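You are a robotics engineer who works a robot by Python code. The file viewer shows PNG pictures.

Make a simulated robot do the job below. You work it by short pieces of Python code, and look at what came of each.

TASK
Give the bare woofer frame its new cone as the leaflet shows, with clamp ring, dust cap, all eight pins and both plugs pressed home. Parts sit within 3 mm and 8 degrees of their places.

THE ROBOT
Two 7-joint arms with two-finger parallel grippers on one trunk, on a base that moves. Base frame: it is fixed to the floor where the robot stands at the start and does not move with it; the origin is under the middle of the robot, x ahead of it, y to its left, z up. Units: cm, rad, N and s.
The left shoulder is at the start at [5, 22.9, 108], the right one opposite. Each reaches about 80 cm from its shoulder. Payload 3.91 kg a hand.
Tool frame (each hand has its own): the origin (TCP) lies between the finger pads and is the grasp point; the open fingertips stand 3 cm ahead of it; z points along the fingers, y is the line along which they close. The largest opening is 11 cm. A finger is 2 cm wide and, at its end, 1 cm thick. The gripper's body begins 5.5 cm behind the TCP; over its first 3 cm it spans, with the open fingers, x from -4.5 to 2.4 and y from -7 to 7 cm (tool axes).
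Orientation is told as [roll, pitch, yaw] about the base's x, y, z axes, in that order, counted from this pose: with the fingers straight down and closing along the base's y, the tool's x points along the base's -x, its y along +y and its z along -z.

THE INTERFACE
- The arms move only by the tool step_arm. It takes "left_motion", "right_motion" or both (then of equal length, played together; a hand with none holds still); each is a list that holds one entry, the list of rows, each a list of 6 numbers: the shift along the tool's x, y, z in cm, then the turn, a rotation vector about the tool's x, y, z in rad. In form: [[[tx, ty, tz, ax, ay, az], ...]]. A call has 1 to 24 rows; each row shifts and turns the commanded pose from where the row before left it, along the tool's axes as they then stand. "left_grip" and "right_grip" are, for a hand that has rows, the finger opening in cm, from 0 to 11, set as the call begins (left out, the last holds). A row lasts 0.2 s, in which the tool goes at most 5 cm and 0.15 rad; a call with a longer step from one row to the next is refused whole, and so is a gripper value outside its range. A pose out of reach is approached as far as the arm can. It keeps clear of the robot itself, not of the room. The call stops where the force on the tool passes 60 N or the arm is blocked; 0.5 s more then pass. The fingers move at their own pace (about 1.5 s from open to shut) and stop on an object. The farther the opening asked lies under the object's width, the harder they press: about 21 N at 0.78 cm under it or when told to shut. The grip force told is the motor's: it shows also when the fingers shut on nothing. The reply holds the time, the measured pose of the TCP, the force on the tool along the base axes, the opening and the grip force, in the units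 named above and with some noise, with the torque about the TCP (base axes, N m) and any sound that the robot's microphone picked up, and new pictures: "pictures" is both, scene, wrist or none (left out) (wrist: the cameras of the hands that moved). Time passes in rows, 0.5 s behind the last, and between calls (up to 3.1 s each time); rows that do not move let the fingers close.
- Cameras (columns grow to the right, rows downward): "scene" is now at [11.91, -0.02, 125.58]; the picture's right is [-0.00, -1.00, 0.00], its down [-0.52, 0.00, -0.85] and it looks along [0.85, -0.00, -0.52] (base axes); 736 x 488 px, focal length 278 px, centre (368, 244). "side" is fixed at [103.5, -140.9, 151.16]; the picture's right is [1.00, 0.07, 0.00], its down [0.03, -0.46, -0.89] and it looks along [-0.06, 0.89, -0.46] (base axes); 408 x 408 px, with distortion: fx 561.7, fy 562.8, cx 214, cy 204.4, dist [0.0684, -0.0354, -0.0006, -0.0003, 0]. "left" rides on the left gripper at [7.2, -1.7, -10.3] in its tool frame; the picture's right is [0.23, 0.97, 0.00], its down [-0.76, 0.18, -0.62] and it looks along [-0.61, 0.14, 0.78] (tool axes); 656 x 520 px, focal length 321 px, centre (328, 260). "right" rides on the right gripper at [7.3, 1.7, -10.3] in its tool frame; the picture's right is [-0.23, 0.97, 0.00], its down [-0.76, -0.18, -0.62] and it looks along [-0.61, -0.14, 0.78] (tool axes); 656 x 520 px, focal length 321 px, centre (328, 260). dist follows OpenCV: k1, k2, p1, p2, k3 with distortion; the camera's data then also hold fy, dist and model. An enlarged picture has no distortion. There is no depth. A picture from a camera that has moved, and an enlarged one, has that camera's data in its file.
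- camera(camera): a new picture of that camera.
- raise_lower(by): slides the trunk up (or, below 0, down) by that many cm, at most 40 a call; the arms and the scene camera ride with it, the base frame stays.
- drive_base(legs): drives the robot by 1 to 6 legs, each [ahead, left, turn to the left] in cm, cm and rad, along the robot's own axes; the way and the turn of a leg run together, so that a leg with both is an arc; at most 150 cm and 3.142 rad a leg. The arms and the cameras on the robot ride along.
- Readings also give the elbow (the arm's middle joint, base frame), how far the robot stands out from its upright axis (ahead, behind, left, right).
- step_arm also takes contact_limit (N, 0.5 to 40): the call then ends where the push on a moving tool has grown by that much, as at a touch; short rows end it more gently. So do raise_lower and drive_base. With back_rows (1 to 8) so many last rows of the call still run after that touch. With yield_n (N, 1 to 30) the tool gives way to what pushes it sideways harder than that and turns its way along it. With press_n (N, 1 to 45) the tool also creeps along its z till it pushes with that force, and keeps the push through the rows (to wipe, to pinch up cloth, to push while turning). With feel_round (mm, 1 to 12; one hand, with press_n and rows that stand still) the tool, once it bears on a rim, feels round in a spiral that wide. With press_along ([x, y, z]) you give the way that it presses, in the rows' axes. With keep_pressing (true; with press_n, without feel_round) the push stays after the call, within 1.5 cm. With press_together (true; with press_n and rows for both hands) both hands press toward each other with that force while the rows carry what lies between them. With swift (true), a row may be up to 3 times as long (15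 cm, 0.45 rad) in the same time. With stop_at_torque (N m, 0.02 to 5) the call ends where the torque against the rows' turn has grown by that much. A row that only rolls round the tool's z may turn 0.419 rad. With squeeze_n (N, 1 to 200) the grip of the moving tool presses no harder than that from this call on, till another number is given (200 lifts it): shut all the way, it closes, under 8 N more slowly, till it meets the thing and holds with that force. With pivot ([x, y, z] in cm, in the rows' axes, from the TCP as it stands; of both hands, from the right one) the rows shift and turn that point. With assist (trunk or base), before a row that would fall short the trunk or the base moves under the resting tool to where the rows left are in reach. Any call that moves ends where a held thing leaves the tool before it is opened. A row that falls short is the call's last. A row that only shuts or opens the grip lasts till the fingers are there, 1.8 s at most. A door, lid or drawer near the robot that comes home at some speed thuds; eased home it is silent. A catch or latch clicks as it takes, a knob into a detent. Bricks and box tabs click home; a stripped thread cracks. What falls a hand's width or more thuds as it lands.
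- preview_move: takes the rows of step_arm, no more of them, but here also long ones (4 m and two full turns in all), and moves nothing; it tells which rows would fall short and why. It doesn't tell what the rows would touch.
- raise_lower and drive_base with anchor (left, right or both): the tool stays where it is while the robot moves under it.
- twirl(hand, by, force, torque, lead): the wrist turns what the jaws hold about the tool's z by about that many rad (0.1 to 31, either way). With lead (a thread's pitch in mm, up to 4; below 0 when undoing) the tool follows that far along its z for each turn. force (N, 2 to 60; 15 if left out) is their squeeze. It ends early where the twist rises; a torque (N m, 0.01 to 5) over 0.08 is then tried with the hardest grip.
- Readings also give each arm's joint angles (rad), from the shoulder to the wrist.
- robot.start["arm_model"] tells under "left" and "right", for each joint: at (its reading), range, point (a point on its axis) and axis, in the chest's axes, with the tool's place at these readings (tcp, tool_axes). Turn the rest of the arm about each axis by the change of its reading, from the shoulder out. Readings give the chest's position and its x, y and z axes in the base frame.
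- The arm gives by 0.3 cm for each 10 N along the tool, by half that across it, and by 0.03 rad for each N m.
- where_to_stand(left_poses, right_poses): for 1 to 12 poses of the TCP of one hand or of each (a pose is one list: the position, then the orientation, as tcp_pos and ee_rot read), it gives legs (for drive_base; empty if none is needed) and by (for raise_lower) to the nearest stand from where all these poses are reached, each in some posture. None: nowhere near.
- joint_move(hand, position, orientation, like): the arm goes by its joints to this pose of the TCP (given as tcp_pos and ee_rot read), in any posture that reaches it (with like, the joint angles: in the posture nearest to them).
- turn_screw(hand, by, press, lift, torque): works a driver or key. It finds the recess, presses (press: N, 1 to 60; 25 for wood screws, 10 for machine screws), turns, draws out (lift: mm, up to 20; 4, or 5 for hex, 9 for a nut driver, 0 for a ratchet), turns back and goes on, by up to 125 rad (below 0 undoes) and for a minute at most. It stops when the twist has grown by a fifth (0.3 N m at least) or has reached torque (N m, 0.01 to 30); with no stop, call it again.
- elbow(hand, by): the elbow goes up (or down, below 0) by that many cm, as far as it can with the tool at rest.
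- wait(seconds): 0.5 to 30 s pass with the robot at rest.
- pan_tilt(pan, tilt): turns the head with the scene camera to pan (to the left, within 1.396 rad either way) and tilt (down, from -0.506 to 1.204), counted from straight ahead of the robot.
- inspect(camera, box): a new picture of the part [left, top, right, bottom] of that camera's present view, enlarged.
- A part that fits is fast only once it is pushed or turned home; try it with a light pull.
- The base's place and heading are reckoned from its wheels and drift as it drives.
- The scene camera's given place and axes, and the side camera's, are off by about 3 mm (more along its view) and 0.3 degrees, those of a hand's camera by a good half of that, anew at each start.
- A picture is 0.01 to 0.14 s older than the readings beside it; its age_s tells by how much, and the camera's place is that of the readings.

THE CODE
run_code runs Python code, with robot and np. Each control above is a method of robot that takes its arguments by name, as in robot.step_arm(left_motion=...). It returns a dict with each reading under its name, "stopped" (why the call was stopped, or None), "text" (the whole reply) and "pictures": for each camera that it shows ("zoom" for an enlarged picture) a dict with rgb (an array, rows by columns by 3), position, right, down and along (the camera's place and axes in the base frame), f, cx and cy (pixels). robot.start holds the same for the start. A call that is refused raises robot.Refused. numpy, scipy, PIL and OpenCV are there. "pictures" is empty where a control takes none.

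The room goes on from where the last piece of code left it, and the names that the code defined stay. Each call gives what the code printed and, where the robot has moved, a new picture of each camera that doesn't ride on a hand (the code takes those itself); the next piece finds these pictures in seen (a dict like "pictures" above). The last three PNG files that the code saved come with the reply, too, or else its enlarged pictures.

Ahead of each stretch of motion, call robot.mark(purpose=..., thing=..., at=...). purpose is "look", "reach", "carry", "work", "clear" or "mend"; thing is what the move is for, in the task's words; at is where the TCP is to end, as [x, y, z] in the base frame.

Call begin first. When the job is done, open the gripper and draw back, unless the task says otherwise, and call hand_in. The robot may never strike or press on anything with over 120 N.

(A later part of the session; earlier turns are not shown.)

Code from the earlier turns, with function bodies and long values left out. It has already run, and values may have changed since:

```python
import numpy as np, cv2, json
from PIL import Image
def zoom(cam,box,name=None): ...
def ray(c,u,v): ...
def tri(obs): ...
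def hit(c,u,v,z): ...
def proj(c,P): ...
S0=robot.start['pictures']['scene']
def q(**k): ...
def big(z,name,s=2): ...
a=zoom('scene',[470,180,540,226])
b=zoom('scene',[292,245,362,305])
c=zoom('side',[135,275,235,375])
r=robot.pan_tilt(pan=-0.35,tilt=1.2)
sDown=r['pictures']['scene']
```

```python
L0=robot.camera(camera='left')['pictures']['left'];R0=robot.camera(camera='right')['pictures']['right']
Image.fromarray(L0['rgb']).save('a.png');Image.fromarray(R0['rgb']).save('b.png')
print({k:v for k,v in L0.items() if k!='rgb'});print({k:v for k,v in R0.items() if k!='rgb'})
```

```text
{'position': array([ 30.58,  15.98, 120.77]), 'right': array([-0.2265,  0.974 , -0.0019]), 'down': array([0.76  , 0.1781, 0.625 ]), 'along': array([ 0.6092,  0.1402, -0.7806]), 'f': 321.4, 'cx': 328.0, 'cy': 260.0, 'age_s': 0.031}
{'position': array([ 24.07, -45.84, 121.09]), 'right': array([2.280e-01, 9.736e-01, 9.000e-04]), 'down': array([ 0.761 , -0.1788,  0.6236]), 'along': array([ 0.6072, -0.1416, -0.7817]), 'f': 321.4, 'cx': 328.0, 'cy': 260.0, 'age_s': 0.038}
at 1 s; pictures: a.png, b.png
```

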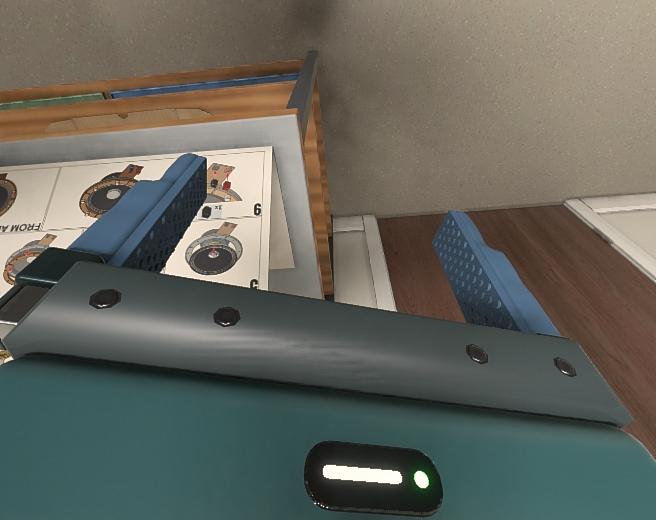

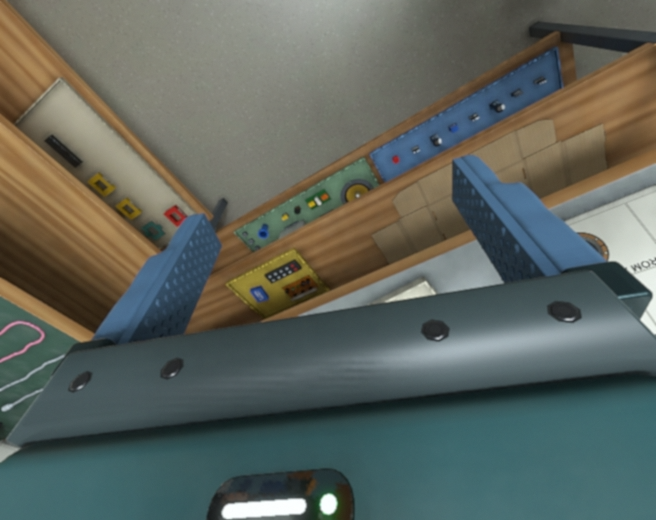

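```python
print('bench corner top',tri([(S0,283,375),(L0,298,115)]))
print('leg foot', hit(L0,312,52,0),hit(R0,533,30,0))
print('right leg foot',hit(R0,223,199,0),hit(S0,604,415,0),hit(sDown,502,155,0))
print('blue tray corner',tri([(S0,469,401),(sDown,392,172)]), tri([(L0,110,92),(R0,381,181)]))
print('yellow tray near corner',tri([(S0,566,346),(R0,299,249),(sDown,478,96)]))
for zz in (81.5,82): 
    p1=hit(L0,296,115,zz);p2=hit(L0,0,140,zz);p3=hit(R0,656,166,zz);p4=hit(R0,262,321,zz);p5=hit(S0,608,288,zz)
    print(zz,[p.round(1) for p in (p1,p2,p3,p4,p5)])
th=np.radians(17.5);U=np.array([np.cos(th),np.sin(th),0]);V=np.array([-np.sin(th),np.cos(th),0])
def uv(p): p=np.array(p,float);return np.array([p@U,p@V,p[2]]).round(2)
print([uv(p) for p in (p1,p2,p3,p4,p5)])
for zz in (10,15,20,25): print('low shelf',zz,uv(hit(L0,300,60,zz)),uv(hit(R0,558,32,zz)),uv(hit(R0,215,232,zz)),uv(hit(L0,0,90,zz)),uv(hit(S0,400,462,zz)))
for zz in (40,45,50,55): print('mid shelf',zz,uv(hit(L0,295,82,zz)),uv(hit(R0,650,44,zz)),uv(hit(R0,215,273,zz)),uv(hit(L0,0,110,zz)),uv(hit(S0,318,449,zz)))
print('side table',uv(hit(R0,0,278,81.5)),uv(hit(R0,90,338,81.5)),uv(hit(R0,22,0,20)),uv(hit(R0,210,212,20)))
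```

```text
bench corner top (array([41.42, 14.8 , 80.76]), [0.02, 0.02])
leg foot [43.68930779 13.5800013   0.        ] [44.59457124 14.07905412  0.        ]
right leg foot [  76.29056381 -103.09810232    0.        ] [  75.69690467 -102.09516436    0.        ] [  75.64055092 -102.71745136    0.        ]
blue tray corner (array([ 53.1 , -26.49,  51.18]), [0.54, 0.54]) (array([ 66.21, -38.61,  25.79]), [4.16, 4.16])
yellow tray near corner (array([ 72.94, -65.72,  49.65]), [0.74, 0.83, 0.47])
81.5 [array([41.3, 14.6, 81.5]), array([ 52.2, -19.7,  81.5]), array([49.4, -8.7, 81.5]), array([ 66.1, -68.2,  81.5]), array([ 63.6, -58.2,  81.5])]
82 [array([41.1, 14.6, 82. ]), array([ 51.9, -19.3,  82. ]), array([49.1, -9.1, 82. ]), array([ 65.6, -68. ,  82. ]), array([ 63. , -57.5,  82. ])]
[array([43.62,  1.58, 82.  ]), array([ 43.7 , -33.99,  82.  ]), array([ 44.1 , -23.49,  82.  ]), array([ 42.12, -84.54,  82.  ]), array([ 42.83, -73.79,  82.  ])]
low shelf 10 [46.48 -3.41 10.  ] [47.75  1.81 10.  ] [  48.83 -128.69   10.  ] [ 47.25 -97.41  10.  ] [ 49.11 -27.3   10.  ]
low shelf 15 [45.92 -2.98 15.  ] [46.02 -0.57 15.  ] [  47.05 -125.19   15.  ] [ 46.65 -92.74  15.  ] [ 47.48 -26.27  15.  ]
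low shelf 20 [45.35 -2.56 20.  ] [44.28 -2.94 20.  ] [  45.26 -121.69   20.  ] [ 46.05 -88.07  20.  ] [ 45.84 -25.25  20.  ]
low shelf 25 [44.79 -2.13 25.  ] [42.54 -5.32 25.  ] [  43.48 -118.19   25.  ] [ 45.45 -83.4   25.  ] [ 44.21 -24.22  25.  ]
mid shelf 40 [47.18 -2.51 40.  ] [49.45  3.94 40.  ] [  50.35 -119.12   40.  ] [ 47.66 -72.4   40.  ] [48.64 -1.38 40.  ]
mid shelf 45 [46.36 -1.98 45.  ] [46.97  0.56 45.  ] [  47.81 -114.92   45.  ] [ 46.81 -67.55  45.  ] [46.46 -1.51 45.  ]
mid shelf 50 [45.54 -1.45 50.  ] [44.49 -2.83 50.  ] [  45.27 -110.71   50.  ] [ 45.97 -62.69  50.  ] [44.29 -1.64 50.  ]
mid shelf 55 [44.72 -0.92 55.  ] [42.   -6.21 55.  ] [  42.73 -106.51   55.  ] [ 45.12 -57.84  55.  ] [42.11 -1.77 55.  ]
side table [  12.   -115.43   81.5 ] [  29.36 -116.92   81.5 ] [ -29.54 -114.84   20.  ] [  37.91 -117.23   20.  ]
at 1 s; pictures: none, as the robot has not moved
```

```python
import time
def W(u,v,z): return U*u+V*v+np.array([0,0,z])
t=time.time()
for uu in (92,95,97,99):
  for vv in (-50,-60,-70):
    P=list(W(uu,vv,90))
    r=robot.where_to_stand(left_poses=[P+[0,0,th]])
    lg=r.get('legs')
    print(uu,vv,lg,r.get('by'), None if not lg else uv([lg[0][0],lg[0][1],0]))
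print(time.time()-t)
```

```text
92 -50 [[30.0, -45.0, 0.0], [0.0, 0.0, -1.047]] 0.0 [ 15.08 -51.94   0.  ]
92 -60 [[30.0, -45.0, 0.0], [0.0, 0.0, -1.047]] 0.0 [ 15.08 -51.94   0.  ]
92 -70 [[30.0, -45.0, 0.0], [0.0, 0.0, -1.047]] 0.0 [ 15.08 -51.94   0.  ]
95 -50 [[30.0, -45.0, 0.0], [0.0, 0.0, -1.047]] 0.0 [ 15.08 -51.94   0.  ]
95 -60 [[30.0, -45.0, 0.0], [0.0, 0.0, -1.047]] 0.0 [ 15.08 -51.94   0.  ]
95 -70 None None None
97 -50 None None None
97 -60 None None None
97 -70 None None None
99 -50 None None None
99 -60 None None None
99 -70 None None None
5.876898527145386
at 1 s; pictures: scene, side
```

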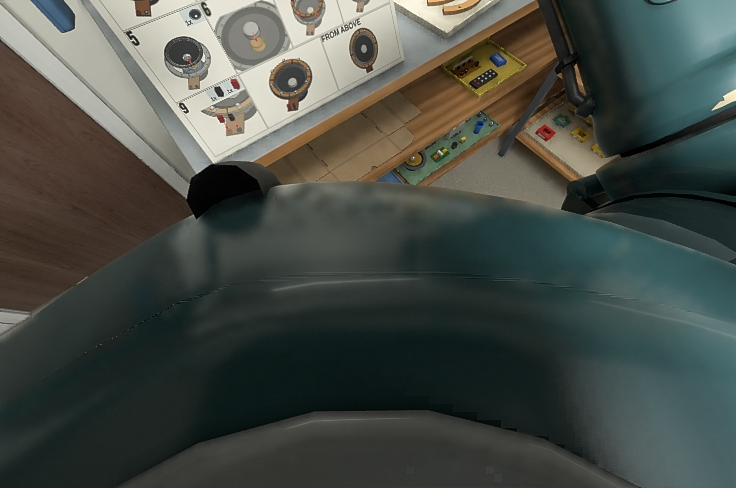

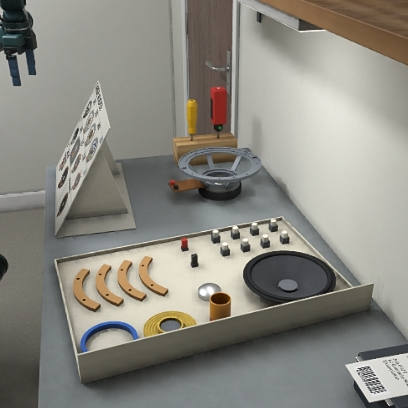

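```python
from scipy.spatial.transform import Rotation as Rot
from scipy.optimize import least_squares
AM=robot.start['arm_model']
R0m=np.diag([-1.,1,-1])
def rpy2R(e): return Rot.from_euler('xyz',e).as_matrix()@R0m
def R2rpy(R): return Rot.from_matrix(R@R0m.T).as_euler('xyz')
def fk(q,hand='left'):
    m=AM[hand];R=np.eye(3);t=np.zeros(3);pts=[]
    for i in range(7):
        a=np.array(m['axis'][i]);a=a/np.linalg.norm(a);p=np.array(m['point'][i])
        pts.append(R@p+t)
        Ri=Rot.from_rotvec(a*(q[i]-m['at'][i])).as_matrix()
        t=R@(p-Ri@p)+t;R=R@Ri
    return R@np.array(m['tcp'])+t,R@np.array(m['tool_axes']).T,pts
def tool(az,tilt,top=True):
    # fingers lean toward azimuth az (base frame) by tilt; camera on the upper side if top
    d=np.array([np.cos(az),np.sin(az),0]);z=d*np.sin(tilt)+np.array([0,0,-np.cos(tilt)])
    x=d*np.cos(tilt)+np.array([0,0,np.sin(tilt)])
    if not top:x=-x
    return np.stack([x,np.cross(z,x),z],1)
lo=np.array(AM['left']['range'])[:,0];hi=np.array(AM['left']['range'])[:,1]
def ik(p,R,chest,hd,q0,ez=None,w=0.02):
    Rb=Rot.from_euler('z',hd).as_matrix();pc=Rb.T@(p-chest);Rc=Rb.T@R
    def f(q):
        P,RR,pts=fk(q)
        e=[*(P-pc),*(20*Rot.from_matrix(RR@Rc.T).as_rotvec())]
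        if ez is not None: e.append(w*(pts[3][2]+chest[2]-ez))
        return np.array(e+list(0.01*(q-q0)))
    s=least_squares(f,np.clip(q0,lo+.03,hi-.03),bounds=(lo+.02,hi-.02),max_nfev=80)
    P,RR,pts=fk(s.x)
    return s.x,np.linalg.norm(s.fun[:6]),[Rb@x+chest for x in pts]
print(robot.preview_move(left_motion=[[[0,0,-3,0,0,0]]]))
for P,yaw in ((W(88,-52,90),th),(W(90,-52,90),th),(W(91,-56,90),th),(W(90,-60,90),th),(W(86,-52,90),th),(W(88,-36,90),th),(W(90,-30,90),th)):
    r=robot.where_to_stand(left_poses=[list(P)+[0,0,yaw]]);lg=r['legs'];print(uv(P),lg,None if not lg else uv([lg[0][0],lg[0][1],0]))
```

```text
{'stopped': None, 'text': 'every row is in reach', 'every row is in reach': '', 'pictures': {}}
[ 88. -52.  90.] [[30.0, -45.0, 0.0], [0.0, 0.0, -1.047]] [ 15.08 -51.94   0.  ]
[ 90. -52.  90.] [[30.0, -45.0, 0.0], [0.0, 0.0, -1.047]] [ 15.08 -51.94   0.  ]
[ 91. -56.  90.] [[30.0, -45.0, 0.0], [0.0, 0.0, -1.047]] [ 15.08 -51.94   0.  ]
[ 90. -60.  90.] [[30.0, -45.0, 0.0], [0.0, 0.0, -1.047]] [ 15.08 -51.94   0.  ]
[ 86. -52.  90.] [[30.0, -45.0, 0.0], [0.0, 0.0, -1.047]] [ 15.08 -51.94   0.  ]
[ 88. -36.  90.] [[22.5, -22.5, 0.0], [0.0, 0.0, -1.047]] [ 14.69 -28.22   0.  ]
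[ 90. -30.  90.] [[22.5, -22.5, 0.0], [0.0, 0.0, -1.047]] [ 14.69 -28.22   0.  ]
at 1 s; pictures: scene, side
```

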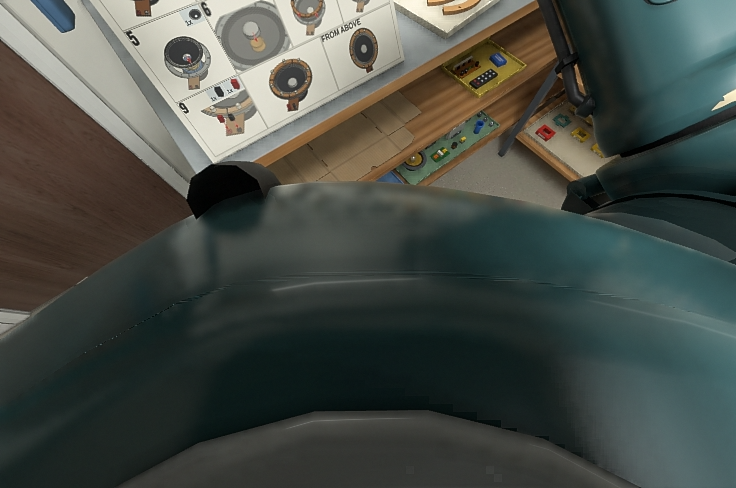

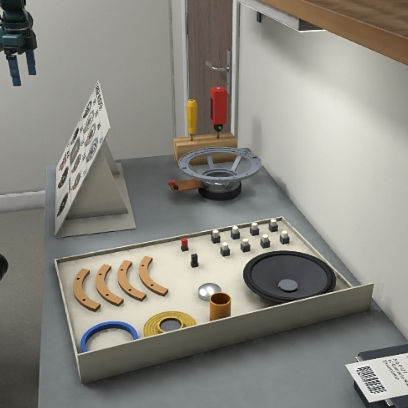

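```python
rad=np.radians
def tipTCP(tip,R): return np.array(tip)-3*R[:,2]
def segd(a,b,c,d,n=25):
    A=a+np.linspace(0,1,n)[:,None]*(b-a);B=c+np.linspace(0,1,n)[:,None]*(d-c)
    return np.min(np.linalg.norm(A[:,None]-B[None],axis=2))
LT1,LT2=np.array([71.44,-22.97,108.3]),np.array([59.5,16.7,108.3])
def poses(tl=30):
    t=rad(tl)
    return dict(coil=(W(77.2,-82.7,85),tool(th+rad(-30),t)),
 coilF=(W(91.8,-26.5,87),tool(th+rad(15),t)),
 ring=(W(56.5,-84.4,82),tool(th+rad(-30),t)),
 cone=(W(86,-73,86),tool(th+rad(-35-90),0)),
 coneF=(W(84,-29.3,90),tool(th+rad(20-90),0)),
 pin=(W(99,-59,84),tool(th+rad(0),t)),
 hole=(W(101.5,-22.5,91),tool(th+rad(15),t)),
 holeL=(W(95.8,-17,91),tool(th+rad(20),t)),
 holeN=(W(82,-30,91),tool(th+rad(10),t)),
 plug=(W(76,-57,83),tool(th+rad(5),t)),
 plugF=(W(78,-28,87),tool(th+rad(0),t)),
 arcFR=(W(99.1,-33.8,90),tool(th+rad(45),t)),
 arcFL=(W(97,-17.5,90),tool(th+rad(-30),t)),
 arcPr=(W(65,-65,82),tool(th+rad(-90),t)),
 arcPl=(W(52,-67,82),tool(th+rad(90),t)))
def test(u,v,hrel,cz,tl=30):
    chest=W(u,v,cz);hd=th+rad(hrel);print('stand',u,v,hrel,cz)
    for k,(tip,R) in poses(tl).items():
        best=None
        for q0 in ([1.5,1.0,-1.2,.8,-1,1.2,1.2],[1.5,1,-1.2,.8,-1,1.2,-1.2],[1.5,1,-2.2,.8,0,1.,0],[1.5,1,-2.2,.8,0,-1.,0]):
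            q,e,pts=ik(tipTCP(tip,R),R,chest,hd,np.array(q0),ez=150,w=0.003)
            sc=e*100-pts[3][2]*.1
            if best is None or sc<best[0]:best=(sc,q,e,pts)
        _,q,e,pts=best
        print(f'{k:6s} e={e:.2f} q={q.round(2)} elbow={uv(pts[3]).round(0)} d={np.linalg.norm(pts[5]-pts[1]):.1f} clr={min(segd(pts[1],pts[3],LT1,LT2),segd(pts[3],pts[5],LT1,LT2)):.1f}')
np.set_printoptions(suppress=True,linewidth=170)
test(14.5,-46,-55,122)
test(14.5,-43,-65,122)
```

```text
stand 14.5 -46 -55 122
coil   e=0.00 q=[ 1.67  0.38 -2.55  1.09 -1.64  0.6   1.41] elbow=[ 61. -55. 123.] d=54.2 clr=17.4
coilF  e=0.00 q=[-0.28  1.86 -0.74  1.45 -1.86  0.41  1.52] elbow=[ 63. -23. 129.] d=48.4 clr=14.0
ring   e=0.00 q=[ 1.69  0.09 -2.52  1.46 -1.97  0.83  2.14] elbow=[ 55. -61. 124.] d=48.1 clr=21.9
cone   e=1.45 q=[ 1.33  0.39 -1.53  0.13 -1.55  1.29 -1.49] elbow=[ 61. -55. 115.] d=61.1 clr=12.4
coneF  e=0.00 q=[-0.2   1.95 -0.75  1.39 -0.82  0.81 -0.88] elbow=[ 62. -23. 132.] d=49.5 clr=17.8
pin    e=0.00 q=[ 1.48  0.71 -2.55  0.6  -1.16  0.61  0.96] elbow=[ 66. -45. 118.] d=59.5 clr=10.3
hole   e=0.00 q=[ 1.95  1.52 -2.55  0.85  1.66 -0.7  -2.48] elbow=[ 63. -22. 122.] d=57.2 clr=12.9
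holeL  e=0.00 q=[-0.3   1.89 -0.9   1.16 -0.96  0.33  0.71] elbow=[ 63. -23. 130.] d=53.3 clr=17.0
holeN  e=0.00 q=[-0.12  2.13 -0.97  1.96 -2.41  0.43  2.16] elbow=[ 60. -24. 137.] d=37.4 clr=9.7
plug   e=0.00 q=[ 1.77  0.98 -2.55  1.81  0.88 -1.01 -0.89] elbow=[ 67. -37. 124.] d=40.9 clr=8.0
plugF  e=0.00 q=[-0.32  2.12 -1.05  2.02 -0.14 -0.42 -0.23] elbow=[ 62. -26. 136.] d=35.9 clr=5.1
arcFR  e=0.00 q=[ 1.77  1.18 -2.55  0.88 -1.56  0.96  1.57] elbow=[ 67. -31. 123.] d=56.9 clr=14.5
arcFL  e=0.00 q=[-0.03  1.66 -1.08  0.72  0.03  0.72 -1.16] elbow=[ 62. -20. 123.] d=58.5 clr=13.2
arcPr  e=0.00 q=[ 1.74  1.11 -2.55  1.87 -2.14  0.27  0.52] elbow=[ 67. -33. 123.] d=39.5 clr=5.4
arcPl  e=0.00 q=[ 1.64  0.25 -2.43  1.43 -1.1   1.25 -2.84] elbow=[ 59. -58. 123.] d=48.7 clr=18.8
stand 14.5 -43 -65 122
coil   e=0.00 q=[ 1.7   0.59 -2.55  1.19 -1.76  0.62  1.51] elbow=[ 63. -55. 124.] d=52.8 clr=17.2
coilF  e=0.00 q=[-0.01  1.92 -1.22  1.5  -1.93  0.27  1.74] elbow=[ 65. -26. 131.] d=47.4 clr=15.2
ring   e=0.00 q=[ 1.71  0.25 -2.55  1.51 -2.    0.85  2.2 ] elbow=[ 56. -62. 124.] d=47.1 clr=21.7
cone   e=0.35 q=[ 1.3   0.56 -1.45  0.13 -1.57  1.33 -1.49] elbow=[ 62. -56. 115.] d=61.1 clr=12.5
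coneF  e=0.00 q=[-0.13  2.05 -1.14  1.44 -0.42  0.66 -1.12] elbow=[ 64. -28. 135.] d=48.5 clr=19.4
pin    e=0.00 q=[ 1.54  0.95 -2.55  0.77 -1.33  0.59  1.11] elbow=[ 68. -45. 120.] d=58.0 clr=11.9
hole   e=0.00 q=[-0.38  1.82 -0.93  0.94 -0.55  0.39  0.37] elbow=[ 66. -28. 127.] d=56.2 clr=17.8
holeL  e=0.00 q=[-0.11  1.94 -1.36  1.21 -0.32  0.21  0.26] elbow=[ 65. -27. 131.] d=52.4 clr=18.4
holeN  e=0.00 q=[ 0.17  2.15 -1.35  2.   -2.51  0.42  2.26] elbow=[ 61. -24. 137.] d=36.3 clr=9.8
plug   e=0.00 q=[ 1.79  1.21 -2.55  1.86  0.83 -1.07 -0.89] elbow=[ 68. -37. 123.] d=39.6 clr=7.9
plugF  e=0.00 q=[ 0.01  2.09 -1.46  2.05 -0.2  -0.45 -0.2 ] elbow=[ 63. -26. 136.] d=35.1 clr=5.2
arcFR  e=0.00 q=[ 1.94  1.46 -2.55  0.99  1.38 -1.04 -1.52] elbow=[ 67. -29. 122.] d=55.6 clr=13.8
arcFL  e=0.00 q=[ 0.54  1.76 -1.98  0.79  0.47  0.73 -1.37] elbow=[ 64. -22. 125.] d=57.8 clr=15.2
arcPr  e=0.00 q=[ 1.76  1.35 -2.55  1.92 -2.21  0.33  0.53] elbow=[ 68. -33. 122.] d=38.3 clr=5.5
arcPl  e=0.00 q=[ 1.7   0.37 -2.55  1.49 -1.02  1.16 -2.83] elbow=[ 59. -60. 124.] d=47.6 clr=20.1
at 1 s; pictures: none, as the robot has not moved
```

```python
ST={}
def upd(r):
    global ST
    if 'left_tcp_pos' in r: ST=r
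    return r
def pose(): return np.array(ST['left_tcp_pos'],float),rpy2R(ST['left_ee_rot'])
def show(r=None):
    r=r or ST
    print('t',r['time'],'stop',r['stopped'],'tcp',r['left_tcp_pos'],r['left_ee_rot'],'F',r['left_contact_force'],'gap',r['left_finger_gap'],r['left_finger_force'],'\n   q',r['left_joint angles'],'elb',uv(r['left_elbow']),'chest',r['chest position'])
    extra=[l for l in r['text'].split('\n') if not any(l.startswith(k) for k in ('time','left_','right_','trunk','robot x','stands','chest','head','at '))]
    if extra: print('   >>',extra)
robot.mark(purpose='reach',thing='voice coil',at=[42,24,124])
upd(robot.raise_lower(by=16));show()
Rr=tool(rad(25),rad(15));pr=np.array([44,25,123.])
q,e,pts=ik(pr,Rr,np.array(ST['chest position']),0,np.array([2.1,0.7,-1.7,1.8,-1,1.5,1.5]),ez=140,w=0.01)
print(q,e,pts[3],pts[5],R2rpy(Rr))
```

```text
t 4.0 stop None tcp [37.77, 17.67, 126.36] [0.0, -0.002, -0.001] F [0.7, 0.4, 0.3] gap 11.0 0.0 
   q [1.88, 0.747, -1.23, 1.869, -1.159, 2.009, -1.885] elb [ 39.29  32.27 131.85] chest [-0.02, 0.01, 123.94]
[ 2.45396291  0.85870652 -2.09969549  1.90167587 -1.25767178  1.51936627  1.3356449 ] 4.7405067789377015e-06 [ 19.44114288  45.25123601 139.96249115] [ 39.54615832  22.93518    141.35484834] [ 0.          0.26179939 -2.70526034]
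at 4 s; pictures: scene, side
```

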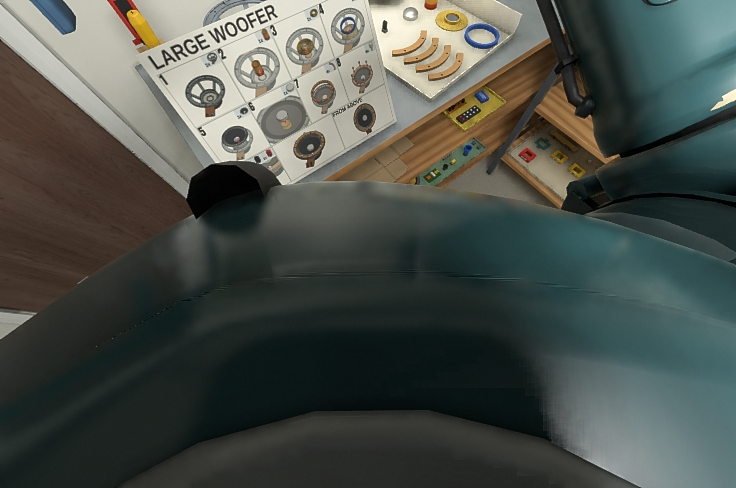

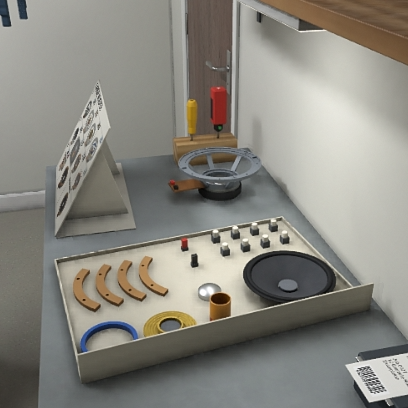

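```python
Rr=tool(rad(25),rad(10));pr=np.array([44,25,123.])
q,e,pts=ik(pr,Rr,np.array(ST['chest position']),0,np.array([2.1,0.7,-1.7,1.8,-1,1.5,1.5]),ez=138,w=0.01)
robot.mark(purpose='reach',thing='voice coil',at=list(pr))
upd(robot.joint_move(hand='left',position=list(pr),orientation=list(R2rpy(Rr)),like=list(q)));show();print(q,ST['stands out'])
def snap(name=None,cam='left'):
    z=robot.camera(camera=cam)['pictures'][cam]
    if name: Image.fromarray(z['rgb']).save(name)
    return z
L1=snap('a.png')
```

```text
t 8.0 stop None tcp [43.96, 24.96, 123.08] [0.0, 0.176, -2.702] F [0.3, -0.3, -0.4] gap 11.0 0.1 
   q [2.278, 0.895, -1.892, 1.847, -1.267, 1.651, 1.332] elb [ 33.99  37.51 137.17] chest [0.02, -0.07, 123.93]
[ 2.33038583  0.87970507 -1.95940104  1.83834198 -1.2366617   1.61973391  1.31268334] [50.5, 29.5, 52.8, 54.5]
at 8 s; pictures: scene, side, a.png
```

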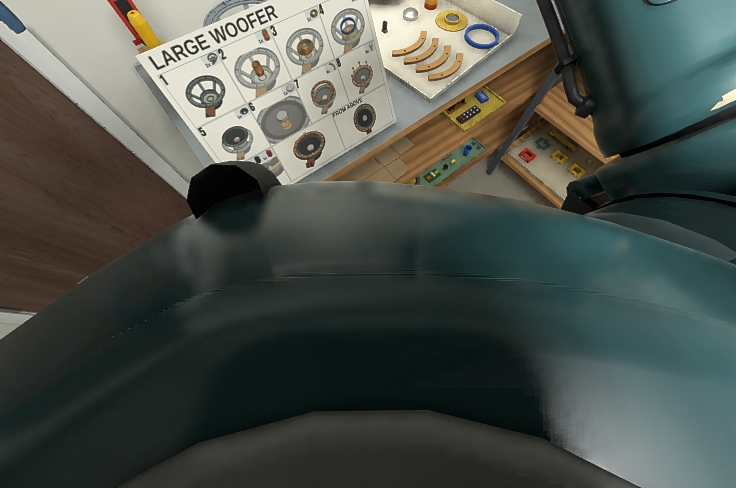

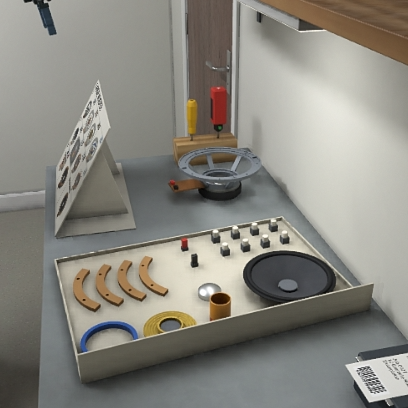

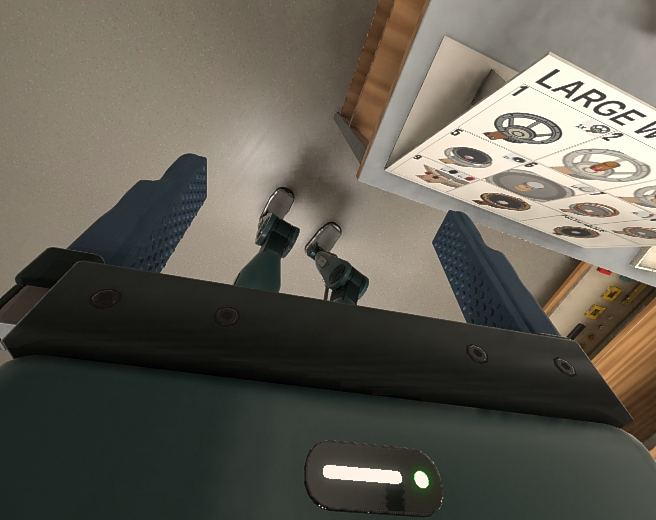

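```python
z=zoom('left',[200,160,400,320]);big(z,'a.png')
for p in [(283,187),(294,194),(272,193),(333,222),(341,230),(322,226)]: print(p,hit(L1,*p,2).round(1))
print(proj(L1,[[0,0,0],[0,0,50],[0,0,80],[20,0,50],[15,15,80]]))
```

```text
(283, 187) [10.6 16.4  2. ]
(294, 194) [10.9 11.   2. ]
(272, 193) [ 5.7 18.6  2. ]
(333, 222) [11.  -9.9  2. ]
(341, 230) [ 10.2 -15.1   2. ]
(322, 226) [ 6.5 -7.2  2. ]
[[300.29362665 226.0829711 ]
 [294.75010383 287.94748338]
 [288.27034943 360.26013688]
 [334.79540751 241.65130123]
 [269.22438252 283.40300531]]
at 8 s; pictures: a.png
```

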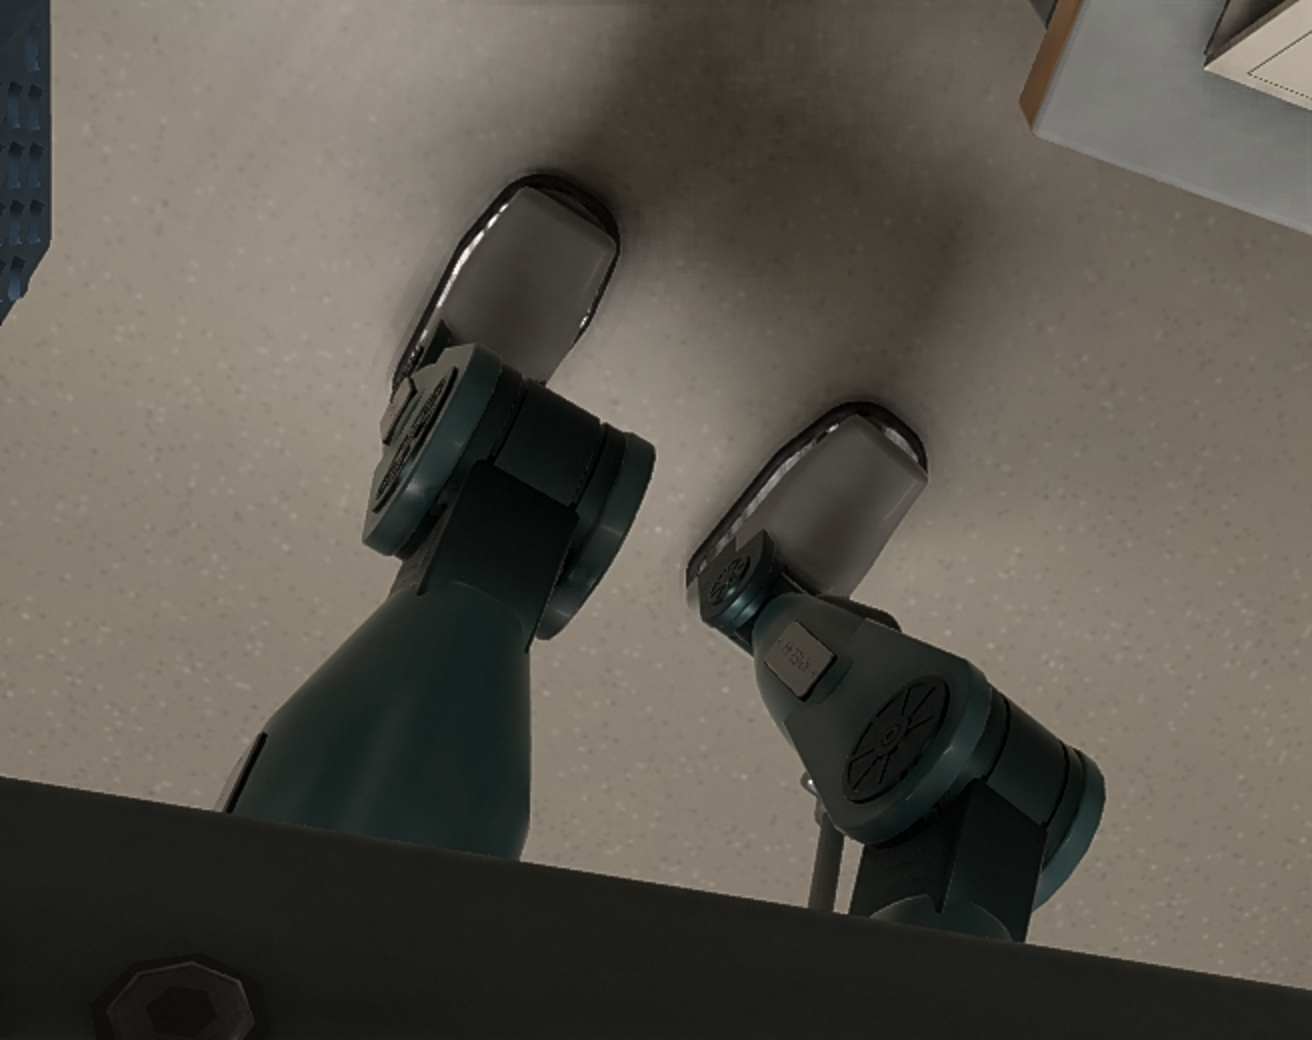

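```python
zL=z
for zz in (35,40,45,50,55):
    print(zz,'Lcap',hit(zL,415/2,440/2,zz).round(1),'Rcap',hit(zL,895/2,735/2,zz).round(1),'front',hit(zL,490/2,345/2,zz+1).round(1),hit(zL,650/2,440/2,zz+1).round(1))
for zz in (60,65,70,75): print(zz,hit(zL,215/2,810/2,zz).round(1),hit(zL,522/2,858/2,zz).round(1))
```

```text
35 Lcap [ 4.6 17.  35. ] Rcap [  5.7 -13.6  35. ] front [11.5 17.  36. ] [12.2  7.8 36. ]
40 Lcap [ 6.8 17.6 40. ] Rcap [  7.8 -11.4  40. ] front [13.4 17.6 41. ] [14.   8.8 41. ]
45 Lcap [ 9.  18.3 45. ] Rcap [ 9.9 -9.3 45. ] front [15.3 18.2 46. ] [15.8  9.9 46. ]
50 Lcap [11.2 18.9 50. ] Rcap [12.1 -7.1 50. ] front [17.1 18.8 51. ] [17.7 11.  51. ]
55 Lcap [13.4 19.5 55. ] Rcap [14.2 -5.  55. ] front [19.  19.4 56. ] [19.5 12.1 56. ]
60 [-3.5 17.6 60. ] [ 2.1  6.1 60. ]
65 [-0.  18.4 65. ] [ 5.2  7.6 65. ]
70 [ 3.5 19.2 70. ] [ 8.3  9.2 70. ]
75 [ 6.9 19.9 75. ] [11.4 10.7 75. ]
at 8 s; pictures: none, as the robot has not moved
```

```python
robot.mark(purpose='look',thing='room to the right of the robot',at=list(pr))
r=upd(robot.pan_tilt(pan=-1.0,tilt=0.5));big(r['pictures']['scene'],'a.png')
sR=r['pictures']['scene']
print(proj(sR,[W(-2.6,-115,123),W(-2.6,-115,81)]))
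```

```text
[[469.19552343 155.55556872]
 [451.8061823  258.6048126 ]]
at 9 s; pictures: scene, side, a.png
```

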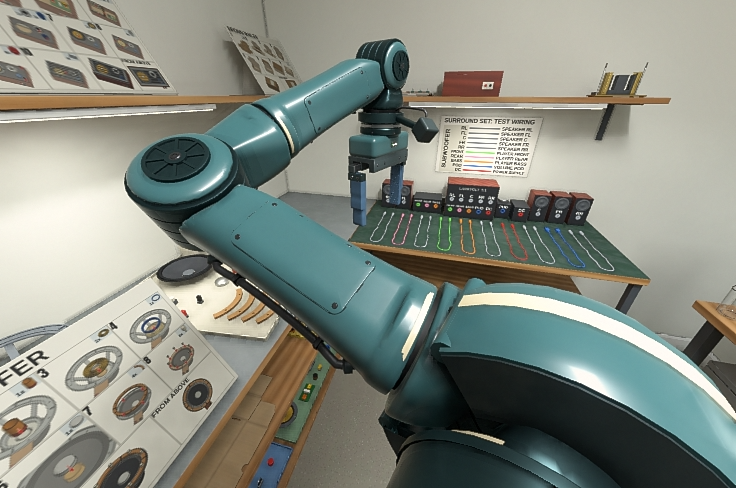

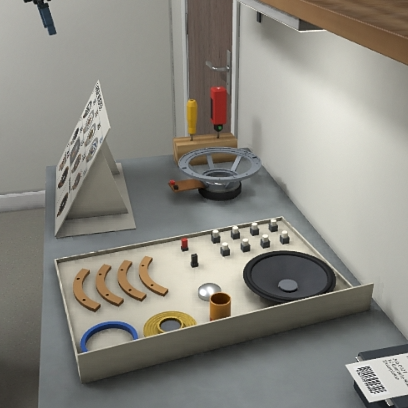

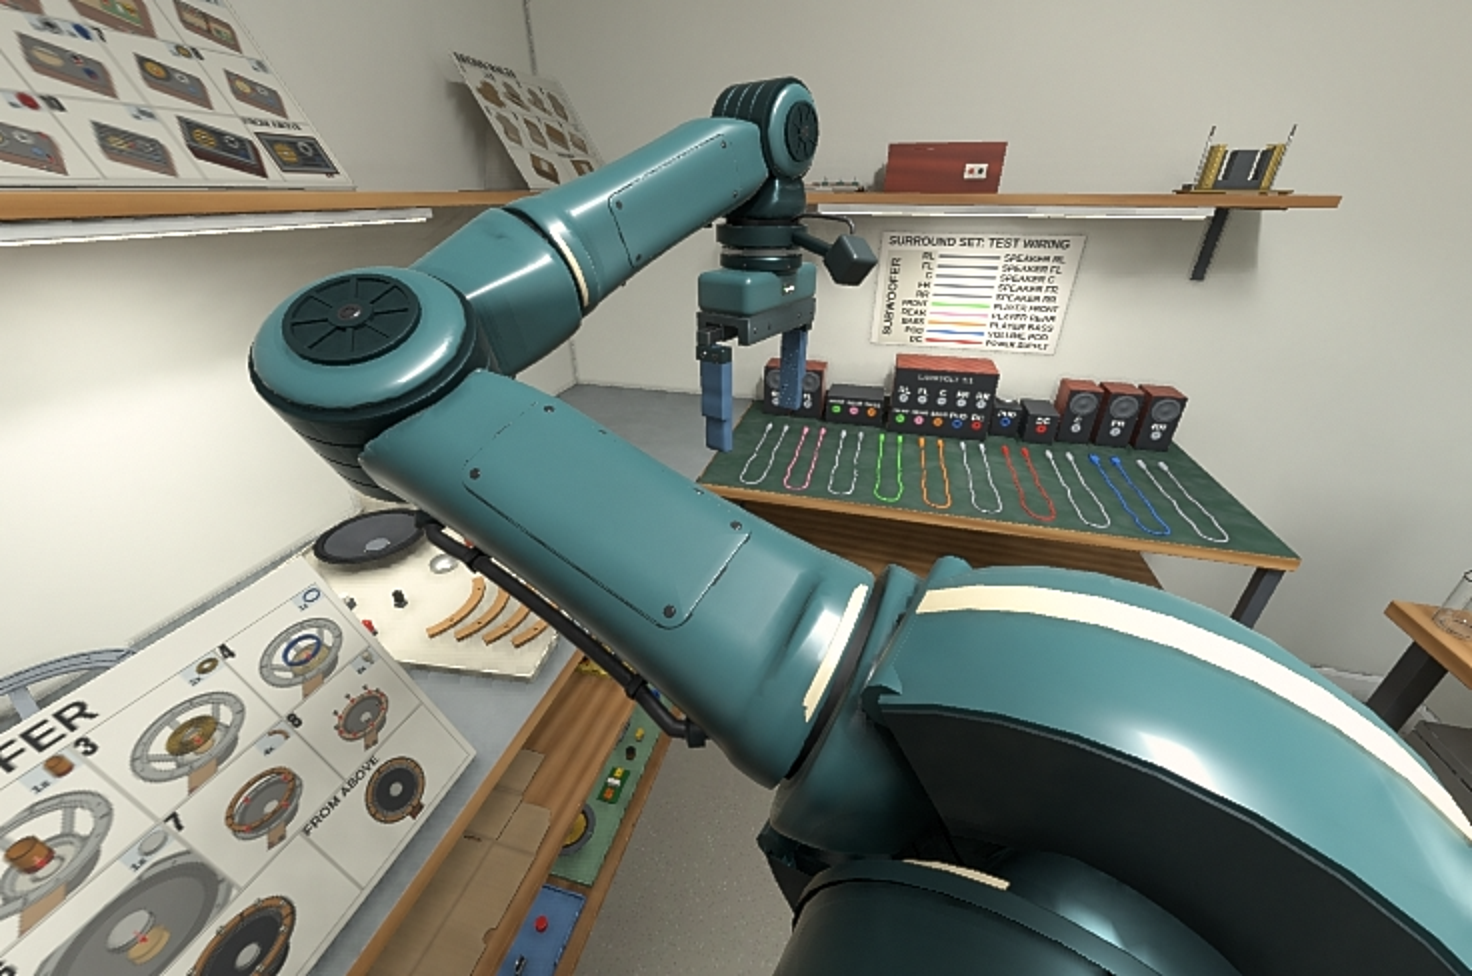

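```python
x0,y0,h0=ST['robot x, y, heading'];hd=th+rad(-52)
D=W(15.3,-60.5,0)-np.array([x0,y0,0]);d=Rot.from_euler('z',-hd).apply(D)
pe=W(15.3,-60.5,0)+Rot.from_euler('z',hd).apply(pr)
robot.mark(purpose='reach',thing='voice coil',at=list(pe))
r=upd(robot.drive_base(legs=[[0,0,hd-h0],[d[0],d[1],0]]));show();print(r['robot x, y, heading'],uv([*r['robot x, y, heading'][:2],0]))
r=upd(robot.pan_tilt(pan=0.85,tilt=0.62));S1=r['pictures']['scene']
L2=snap('a.png');big(S1,'b.png')
```

```text
t 15.0 stop None tcp [82.99, -56.9, 122.96] [0.0, 0.179, 2.965] F [0.0, 0.1, 0.8] gap 11.0 0.0 
   q [2.278, 0.894, -1.892, 1.845, -1.267, 1.651, 1.328] elb [ 64.89 -48.42 136.82] chest [32.63, -51.86, 124.2]
[33.06, -51.51, -0.611] [ 16.04 -59.07   0.  ]
at 17 s; pictures: scene, side, a.png, b.png
```

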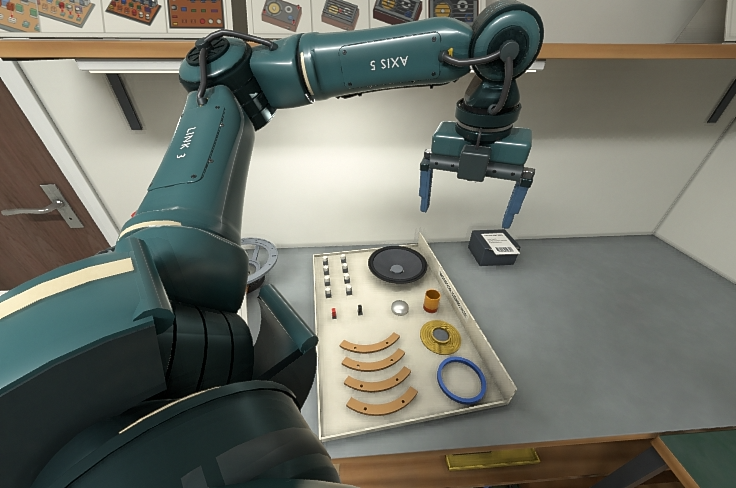

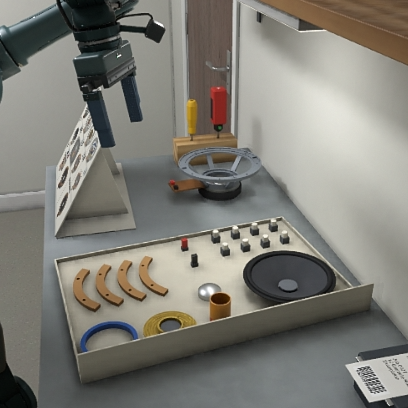

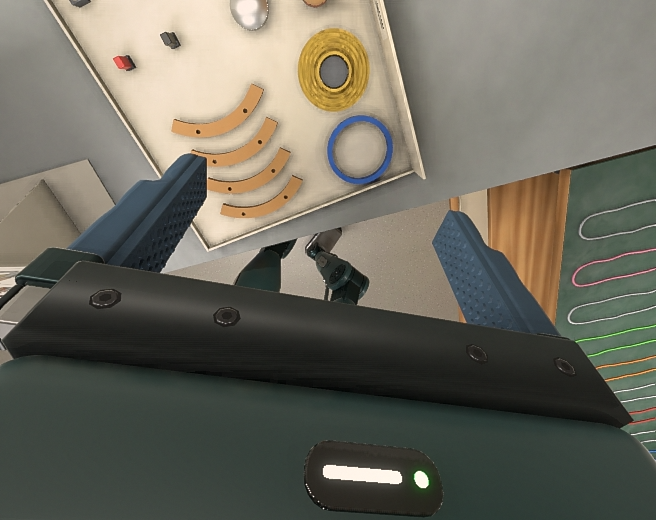

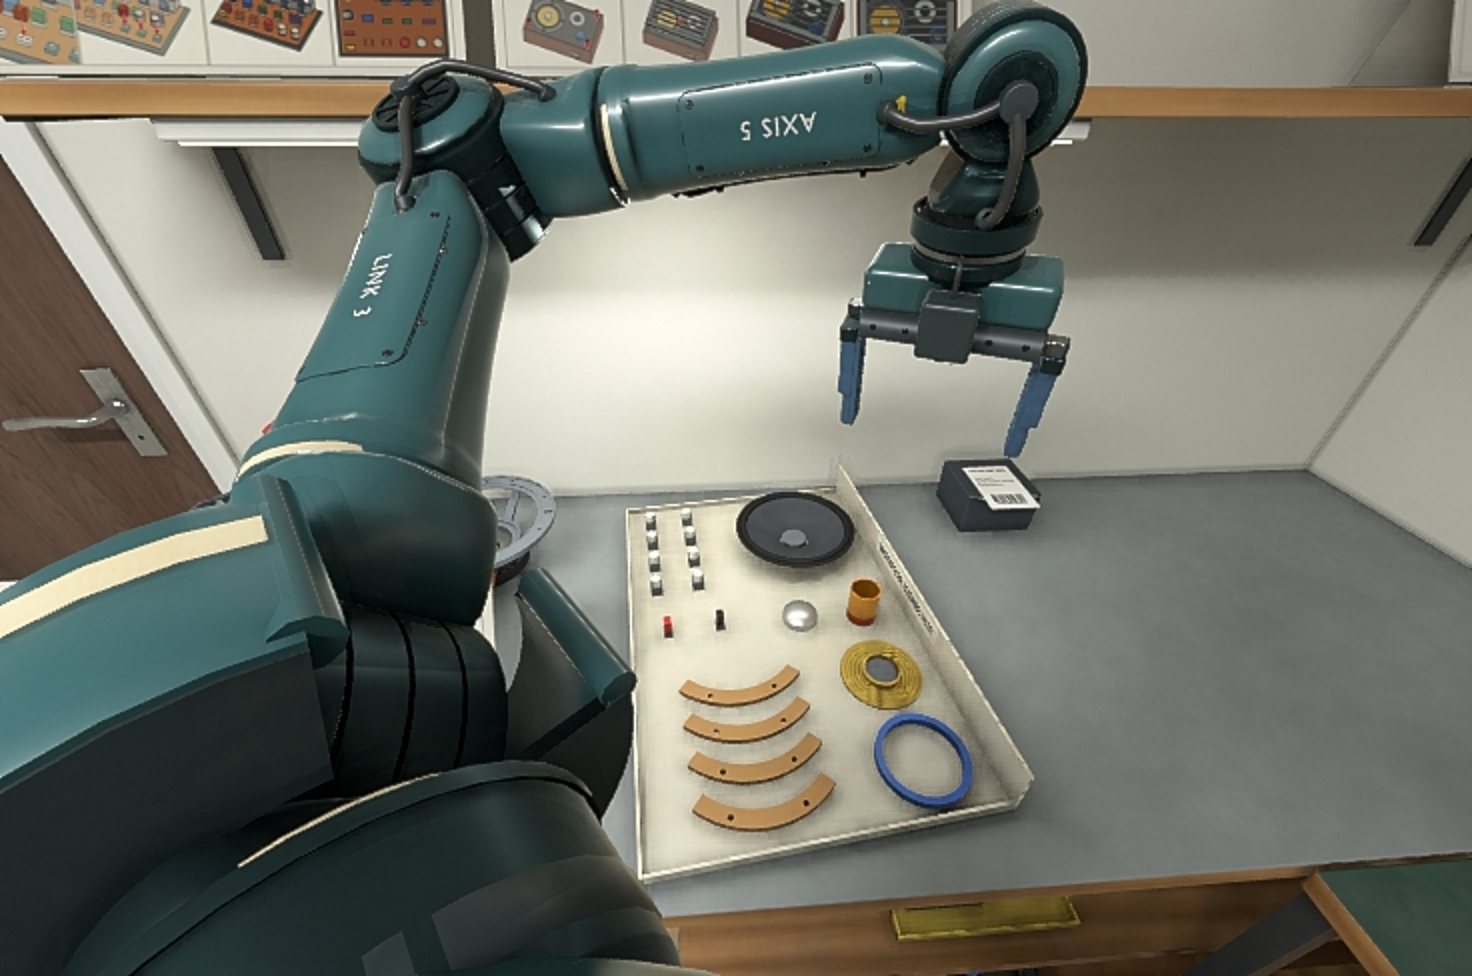

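```python
s1=zoom('scene',[380,280,500,360],'a.png')
s2=zoom('scene',[400,335,520,415],'b.png')
l1=zoom('left',[220,0,460,190],'c.png')
for i in range(3): print(robot.camera(camera='left')['pictures']['left']['position'])
```

```text
[ 88.56 -56.07 134.32]
[ 88.56 -56.07 134.32]
[ 88.56 -56.07 134.32]
at 17 s; pictures: a.png, b.png, c.png
```

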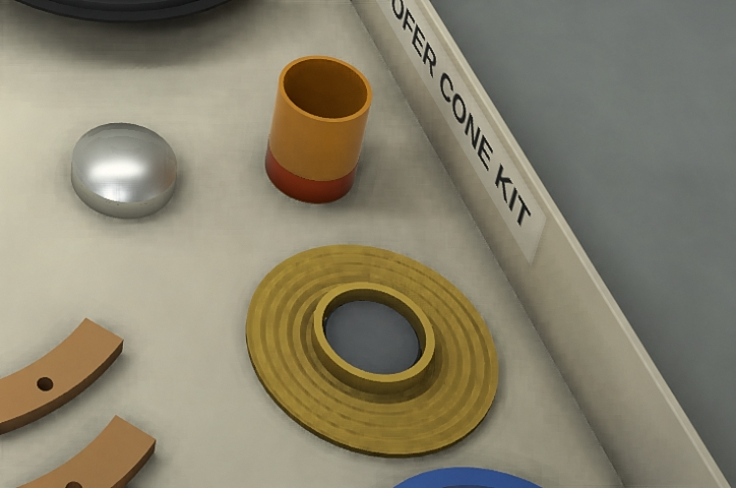

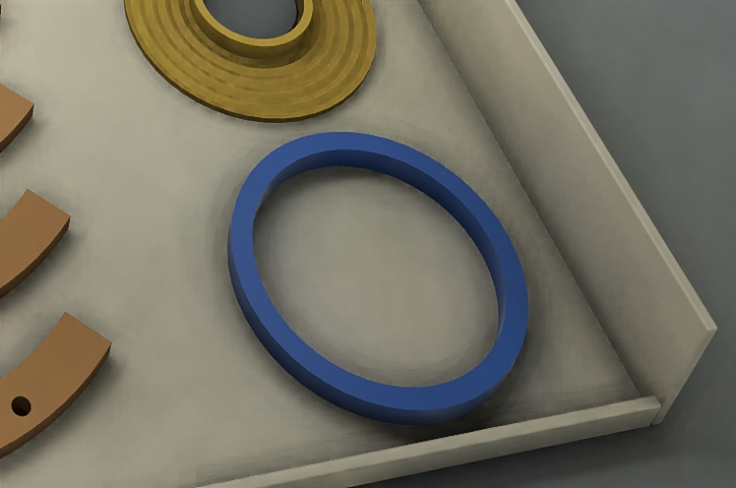

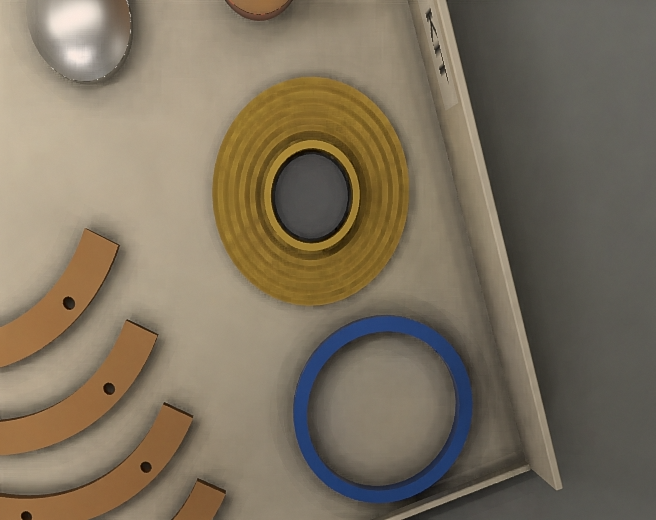

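```python
from scipy.ndimage import map_coordinates, gaussian_filter
def circ(c,r,ang,n=None):
    a=np.asarray(ang);P=np.stack([np.cos(a),np.sin(a),0*a],1)*r
    if n is not None:
        n=np.array(n,float);n/=np.linalg.norm(n);ax=np.cross([0,0,1],n);s=np.linalg.norm(ax)
        if s>1e-9:P=Rot.from_rotvec(ax/s*np.arcsin(min(s,1))).apply(P)
    return P+np.array(c,float)
def edges(cam,c,r,band=4,arcs=((0,360),),pol=0,N=120,n=None,thr=2.0,sig=0.8):
    img=gaussian_filter(cam['rgb'].astype(float),(sig,sig,0));H,Wd=img.shape[:2]
    ang=np.concatenate([np.radians(np.linspace(a,b,max(4,int(N*(b-a)/360)),endpoint=False)) for a,b in arcs])
    p=proj(cam,circ(c,r,ang,n));p2=proj(cam,circ(c,r,ang+1e-3,n));po=proj(cam,circ(c,r*1.01,ang,n))
    t=p2-p;t/=np.linalg.norm(t,axis=1)[:,None];nn=np.stack([t[:,1],-t[:,0]],1);nn*=np.sign(np.sum(nn*(po-p),1))[:,None]
    s=np.arange(-band,band+.01,.25);out=[]
    for pi,ni in zip(p,nn):
        q=pi+s[:,None]*ni
        if q.min()<2 or q[:,0].max()>Wd-3 or q[:,1].max()>H-3: continue
        v=np.stack([map_coordinates(img[...,k],[q[:,1]-.5,q[:,0]-.5],order=1) for k in range(3)],1)
        g=np.gradient(v,.25,axis=0)
        m=np.linalg.norm(g,axis=1)/1.732 if pol==0 else pol*g.mean(1)
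        m=np.convolve(m,[1/9,2/9,3/9,2/9,1/9],'same');i=int(np.argmax(m))
        if i<2 or i>len(s)-3 or m[i]<thr: continue
        den=m[i-1]-2*m[i]+m[i+1];o=0.5*(m[i-1]-m[i+1])/den if den<0 else 0
        out.append(pi+(s[i]+o*.25)*ni)
    return np.array(out).reshape(-1,2)
def hits(cam,uvs,z):
    x=(uvs[:,0]-cam['cx'])/cam['f'];y=(uvs[:,1]-cam['cy'])/cam['f']
    d=np.array(cam['along'])+x[:,None]*np.array(cam['right'])+y[:,None]*np.array(cam['down']);o=np.array(cam['position'])
    return o+d*((z-o[2])/d[:,2])[:,None]
def fitc(views,c,r,fixz=False,fixr=False,bands=(6,3,2),draw=None,**k):
    c=np.array(c,float);views=[v if isinstance(v,tuple) else (v,{}) for v in views]
    for b in bands:
        E=[edges(v,c,r,band=b,**{**k,**kk}) for v,kk in views]
        def f(x):
            z=c[2] if fixz else x[2];rr=r if fixr else x[3]
            return np.concatenate([np.linalg.norm(hits(v,e,z)[:,:2]-x[:2],axis=1)-rr for (v,_),e in zip(views,E) if len(e)])
        s=least_squares(f,[*c,r],loss='cauchy',f_scale=0.02)
        c=np.array([s.x[0],s.x[1],c[2] if fixz else s.x[2]]);r=r if fixr else s.x[3]
    res=np.abs(s.fun)
    if draw:
        ims=[]
        for (v,_),e in zip(views,E):
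            im=cv2.resize(v['rgb'],None,fx=2,fy=2,interpolation=cv2.INTER_CUBIC).copy()
            for p in proj(v,circ(c,r,np.radians(np.arange(0,360,6)))): cv2.circle(im,(int(p[0]*2),int(p[1]*2)),1,(0,255,0),-1)
            for p in e: cv2.circle(im,(int(p[0]*2),int(p[1]*2)),1,(255,0,255),-1)
            ims.append(im)
        h=max(i.shape[0] for i in ims);Image.fromarray(np.hstack([np.pad(i,((0,h-i.shape[0]),(0,0),(0,0))) for i in ims])).save(draw)
    print('  circle',c.round(3),'r',round(r,3),'n',[len(e) for e in E],'med res',np.median(res).round(3))
    return c,r
p,e=tri([(s1,374,333),(l1,312,195)]);print('collar',p,e); col=fitc([s1,l1],p,2.35,pol=-1)
p,e=tri([(s2,378,270),(l1,382,410)]);print('ring',p,e)
for v in (s2,l1): fitc([v],hit(v,*( (378,270) if v is s2 else (382,410)),82.9),4.8,fixz=True,bands=(8,4,2))
print(tri([(s1,45,384),(l1,68,303)]),tri([(s2,21,406),(l1,146,467)]))
p=hit(s1,325,88,87);fitc([s1],p,1.95,fixz=True)
print(hit(s1,124,166,83))
```

```text
collar [ 90.36 -59.1   81.71] [0.11, 0.11]
  circle [ 90.275 -59.171  81.954] r 2.431 n [120, 53] med res 0.009
ring [ 79.81 -63.83  81.42] [0.13, 0.13]
  circle [ 78.837 -63.625  82.9  ] r 4.643 n [60] med res 0.022
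  circle [ 79.858 -63.57   82.9  ] r 5.075 n [120] med res 0.014
(array([ 84.67, -46.3 ,  81.92]), [0.15, 0.15]) (array([ 74.67, -50.8 ,  76.71]), [1.37, 1.37])
  circle [ 98.596 -56.122  87.   ] r 1.791 n [120] med res 0.006
[ 95.71614142 -47.96212635  83.        ]
at 17 s; pictures: none, as the robot has not moved
```

```python
def camR(c):
    M=np.stack([c['right'],c['down'],c['along']],1).astype(float);u,_,vt=np.linalg.svd(M);return u@vt
def mount(c,r):
    R=rpy2R(r['left_ee_rot']);p=np.array(r['left_tcp_pos']);return R.T@(np.array(c['position'])-p),R.T@camR(c)
print(mount(L2,ST));print(mount(L0,robot.start))
fa=zoom('left',[130,130,240,240]);fb=zoom('left',[410,190,520,300])
p,R=pose()
def mark_pts(cam,P,name,s=2,col=(255,0,255),lines=False):
    im=cv2.resize(cam['rgb'],None,fx=s,fy=s,interpolation=cv2.INTER_CUBIC).copy()
    for q in proj(cam,P): 
        if np.all(np.abs(q)<5000): cv2.circle(im,(int(round(q[0]*s-.5)),int(round(q[1]*s-.5))),2,col,-1)
    Image.fromarray(im).save(name)
Pt=np.array([[sx,sy*(5.5+t),z] for sx in(-1,1) for sy in(-1,1) for t in (0,1) for z in (3,2,1,0,-1)],float)
mark_pts(fa,Pt@R.T+p,'a.png');mark_pts(fb,Pt@R.T+p,'b.png')
```

```text
(array([  7.27488016,  -1.79560852, -10.22816253]), array([[ 0.22757338, -0.76096684, -0.60756878],
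       [ 0.97376094,  0.17784464,  0.14198917],
       [ 0.0000038 , -0.6239397 ,  0.78147249]]))
(array([  7.09784222,  -1.64711918, -10.2642162 ]), array([[ 0.22754974, -0.76108092, -0.60743473],
       [ 0.97376535,  0.17878968,  0.14076679],
       [ 0.00146814, -0.62353034,  0.78179777]]))
at 17 s; pictures: a.png, b.png
```

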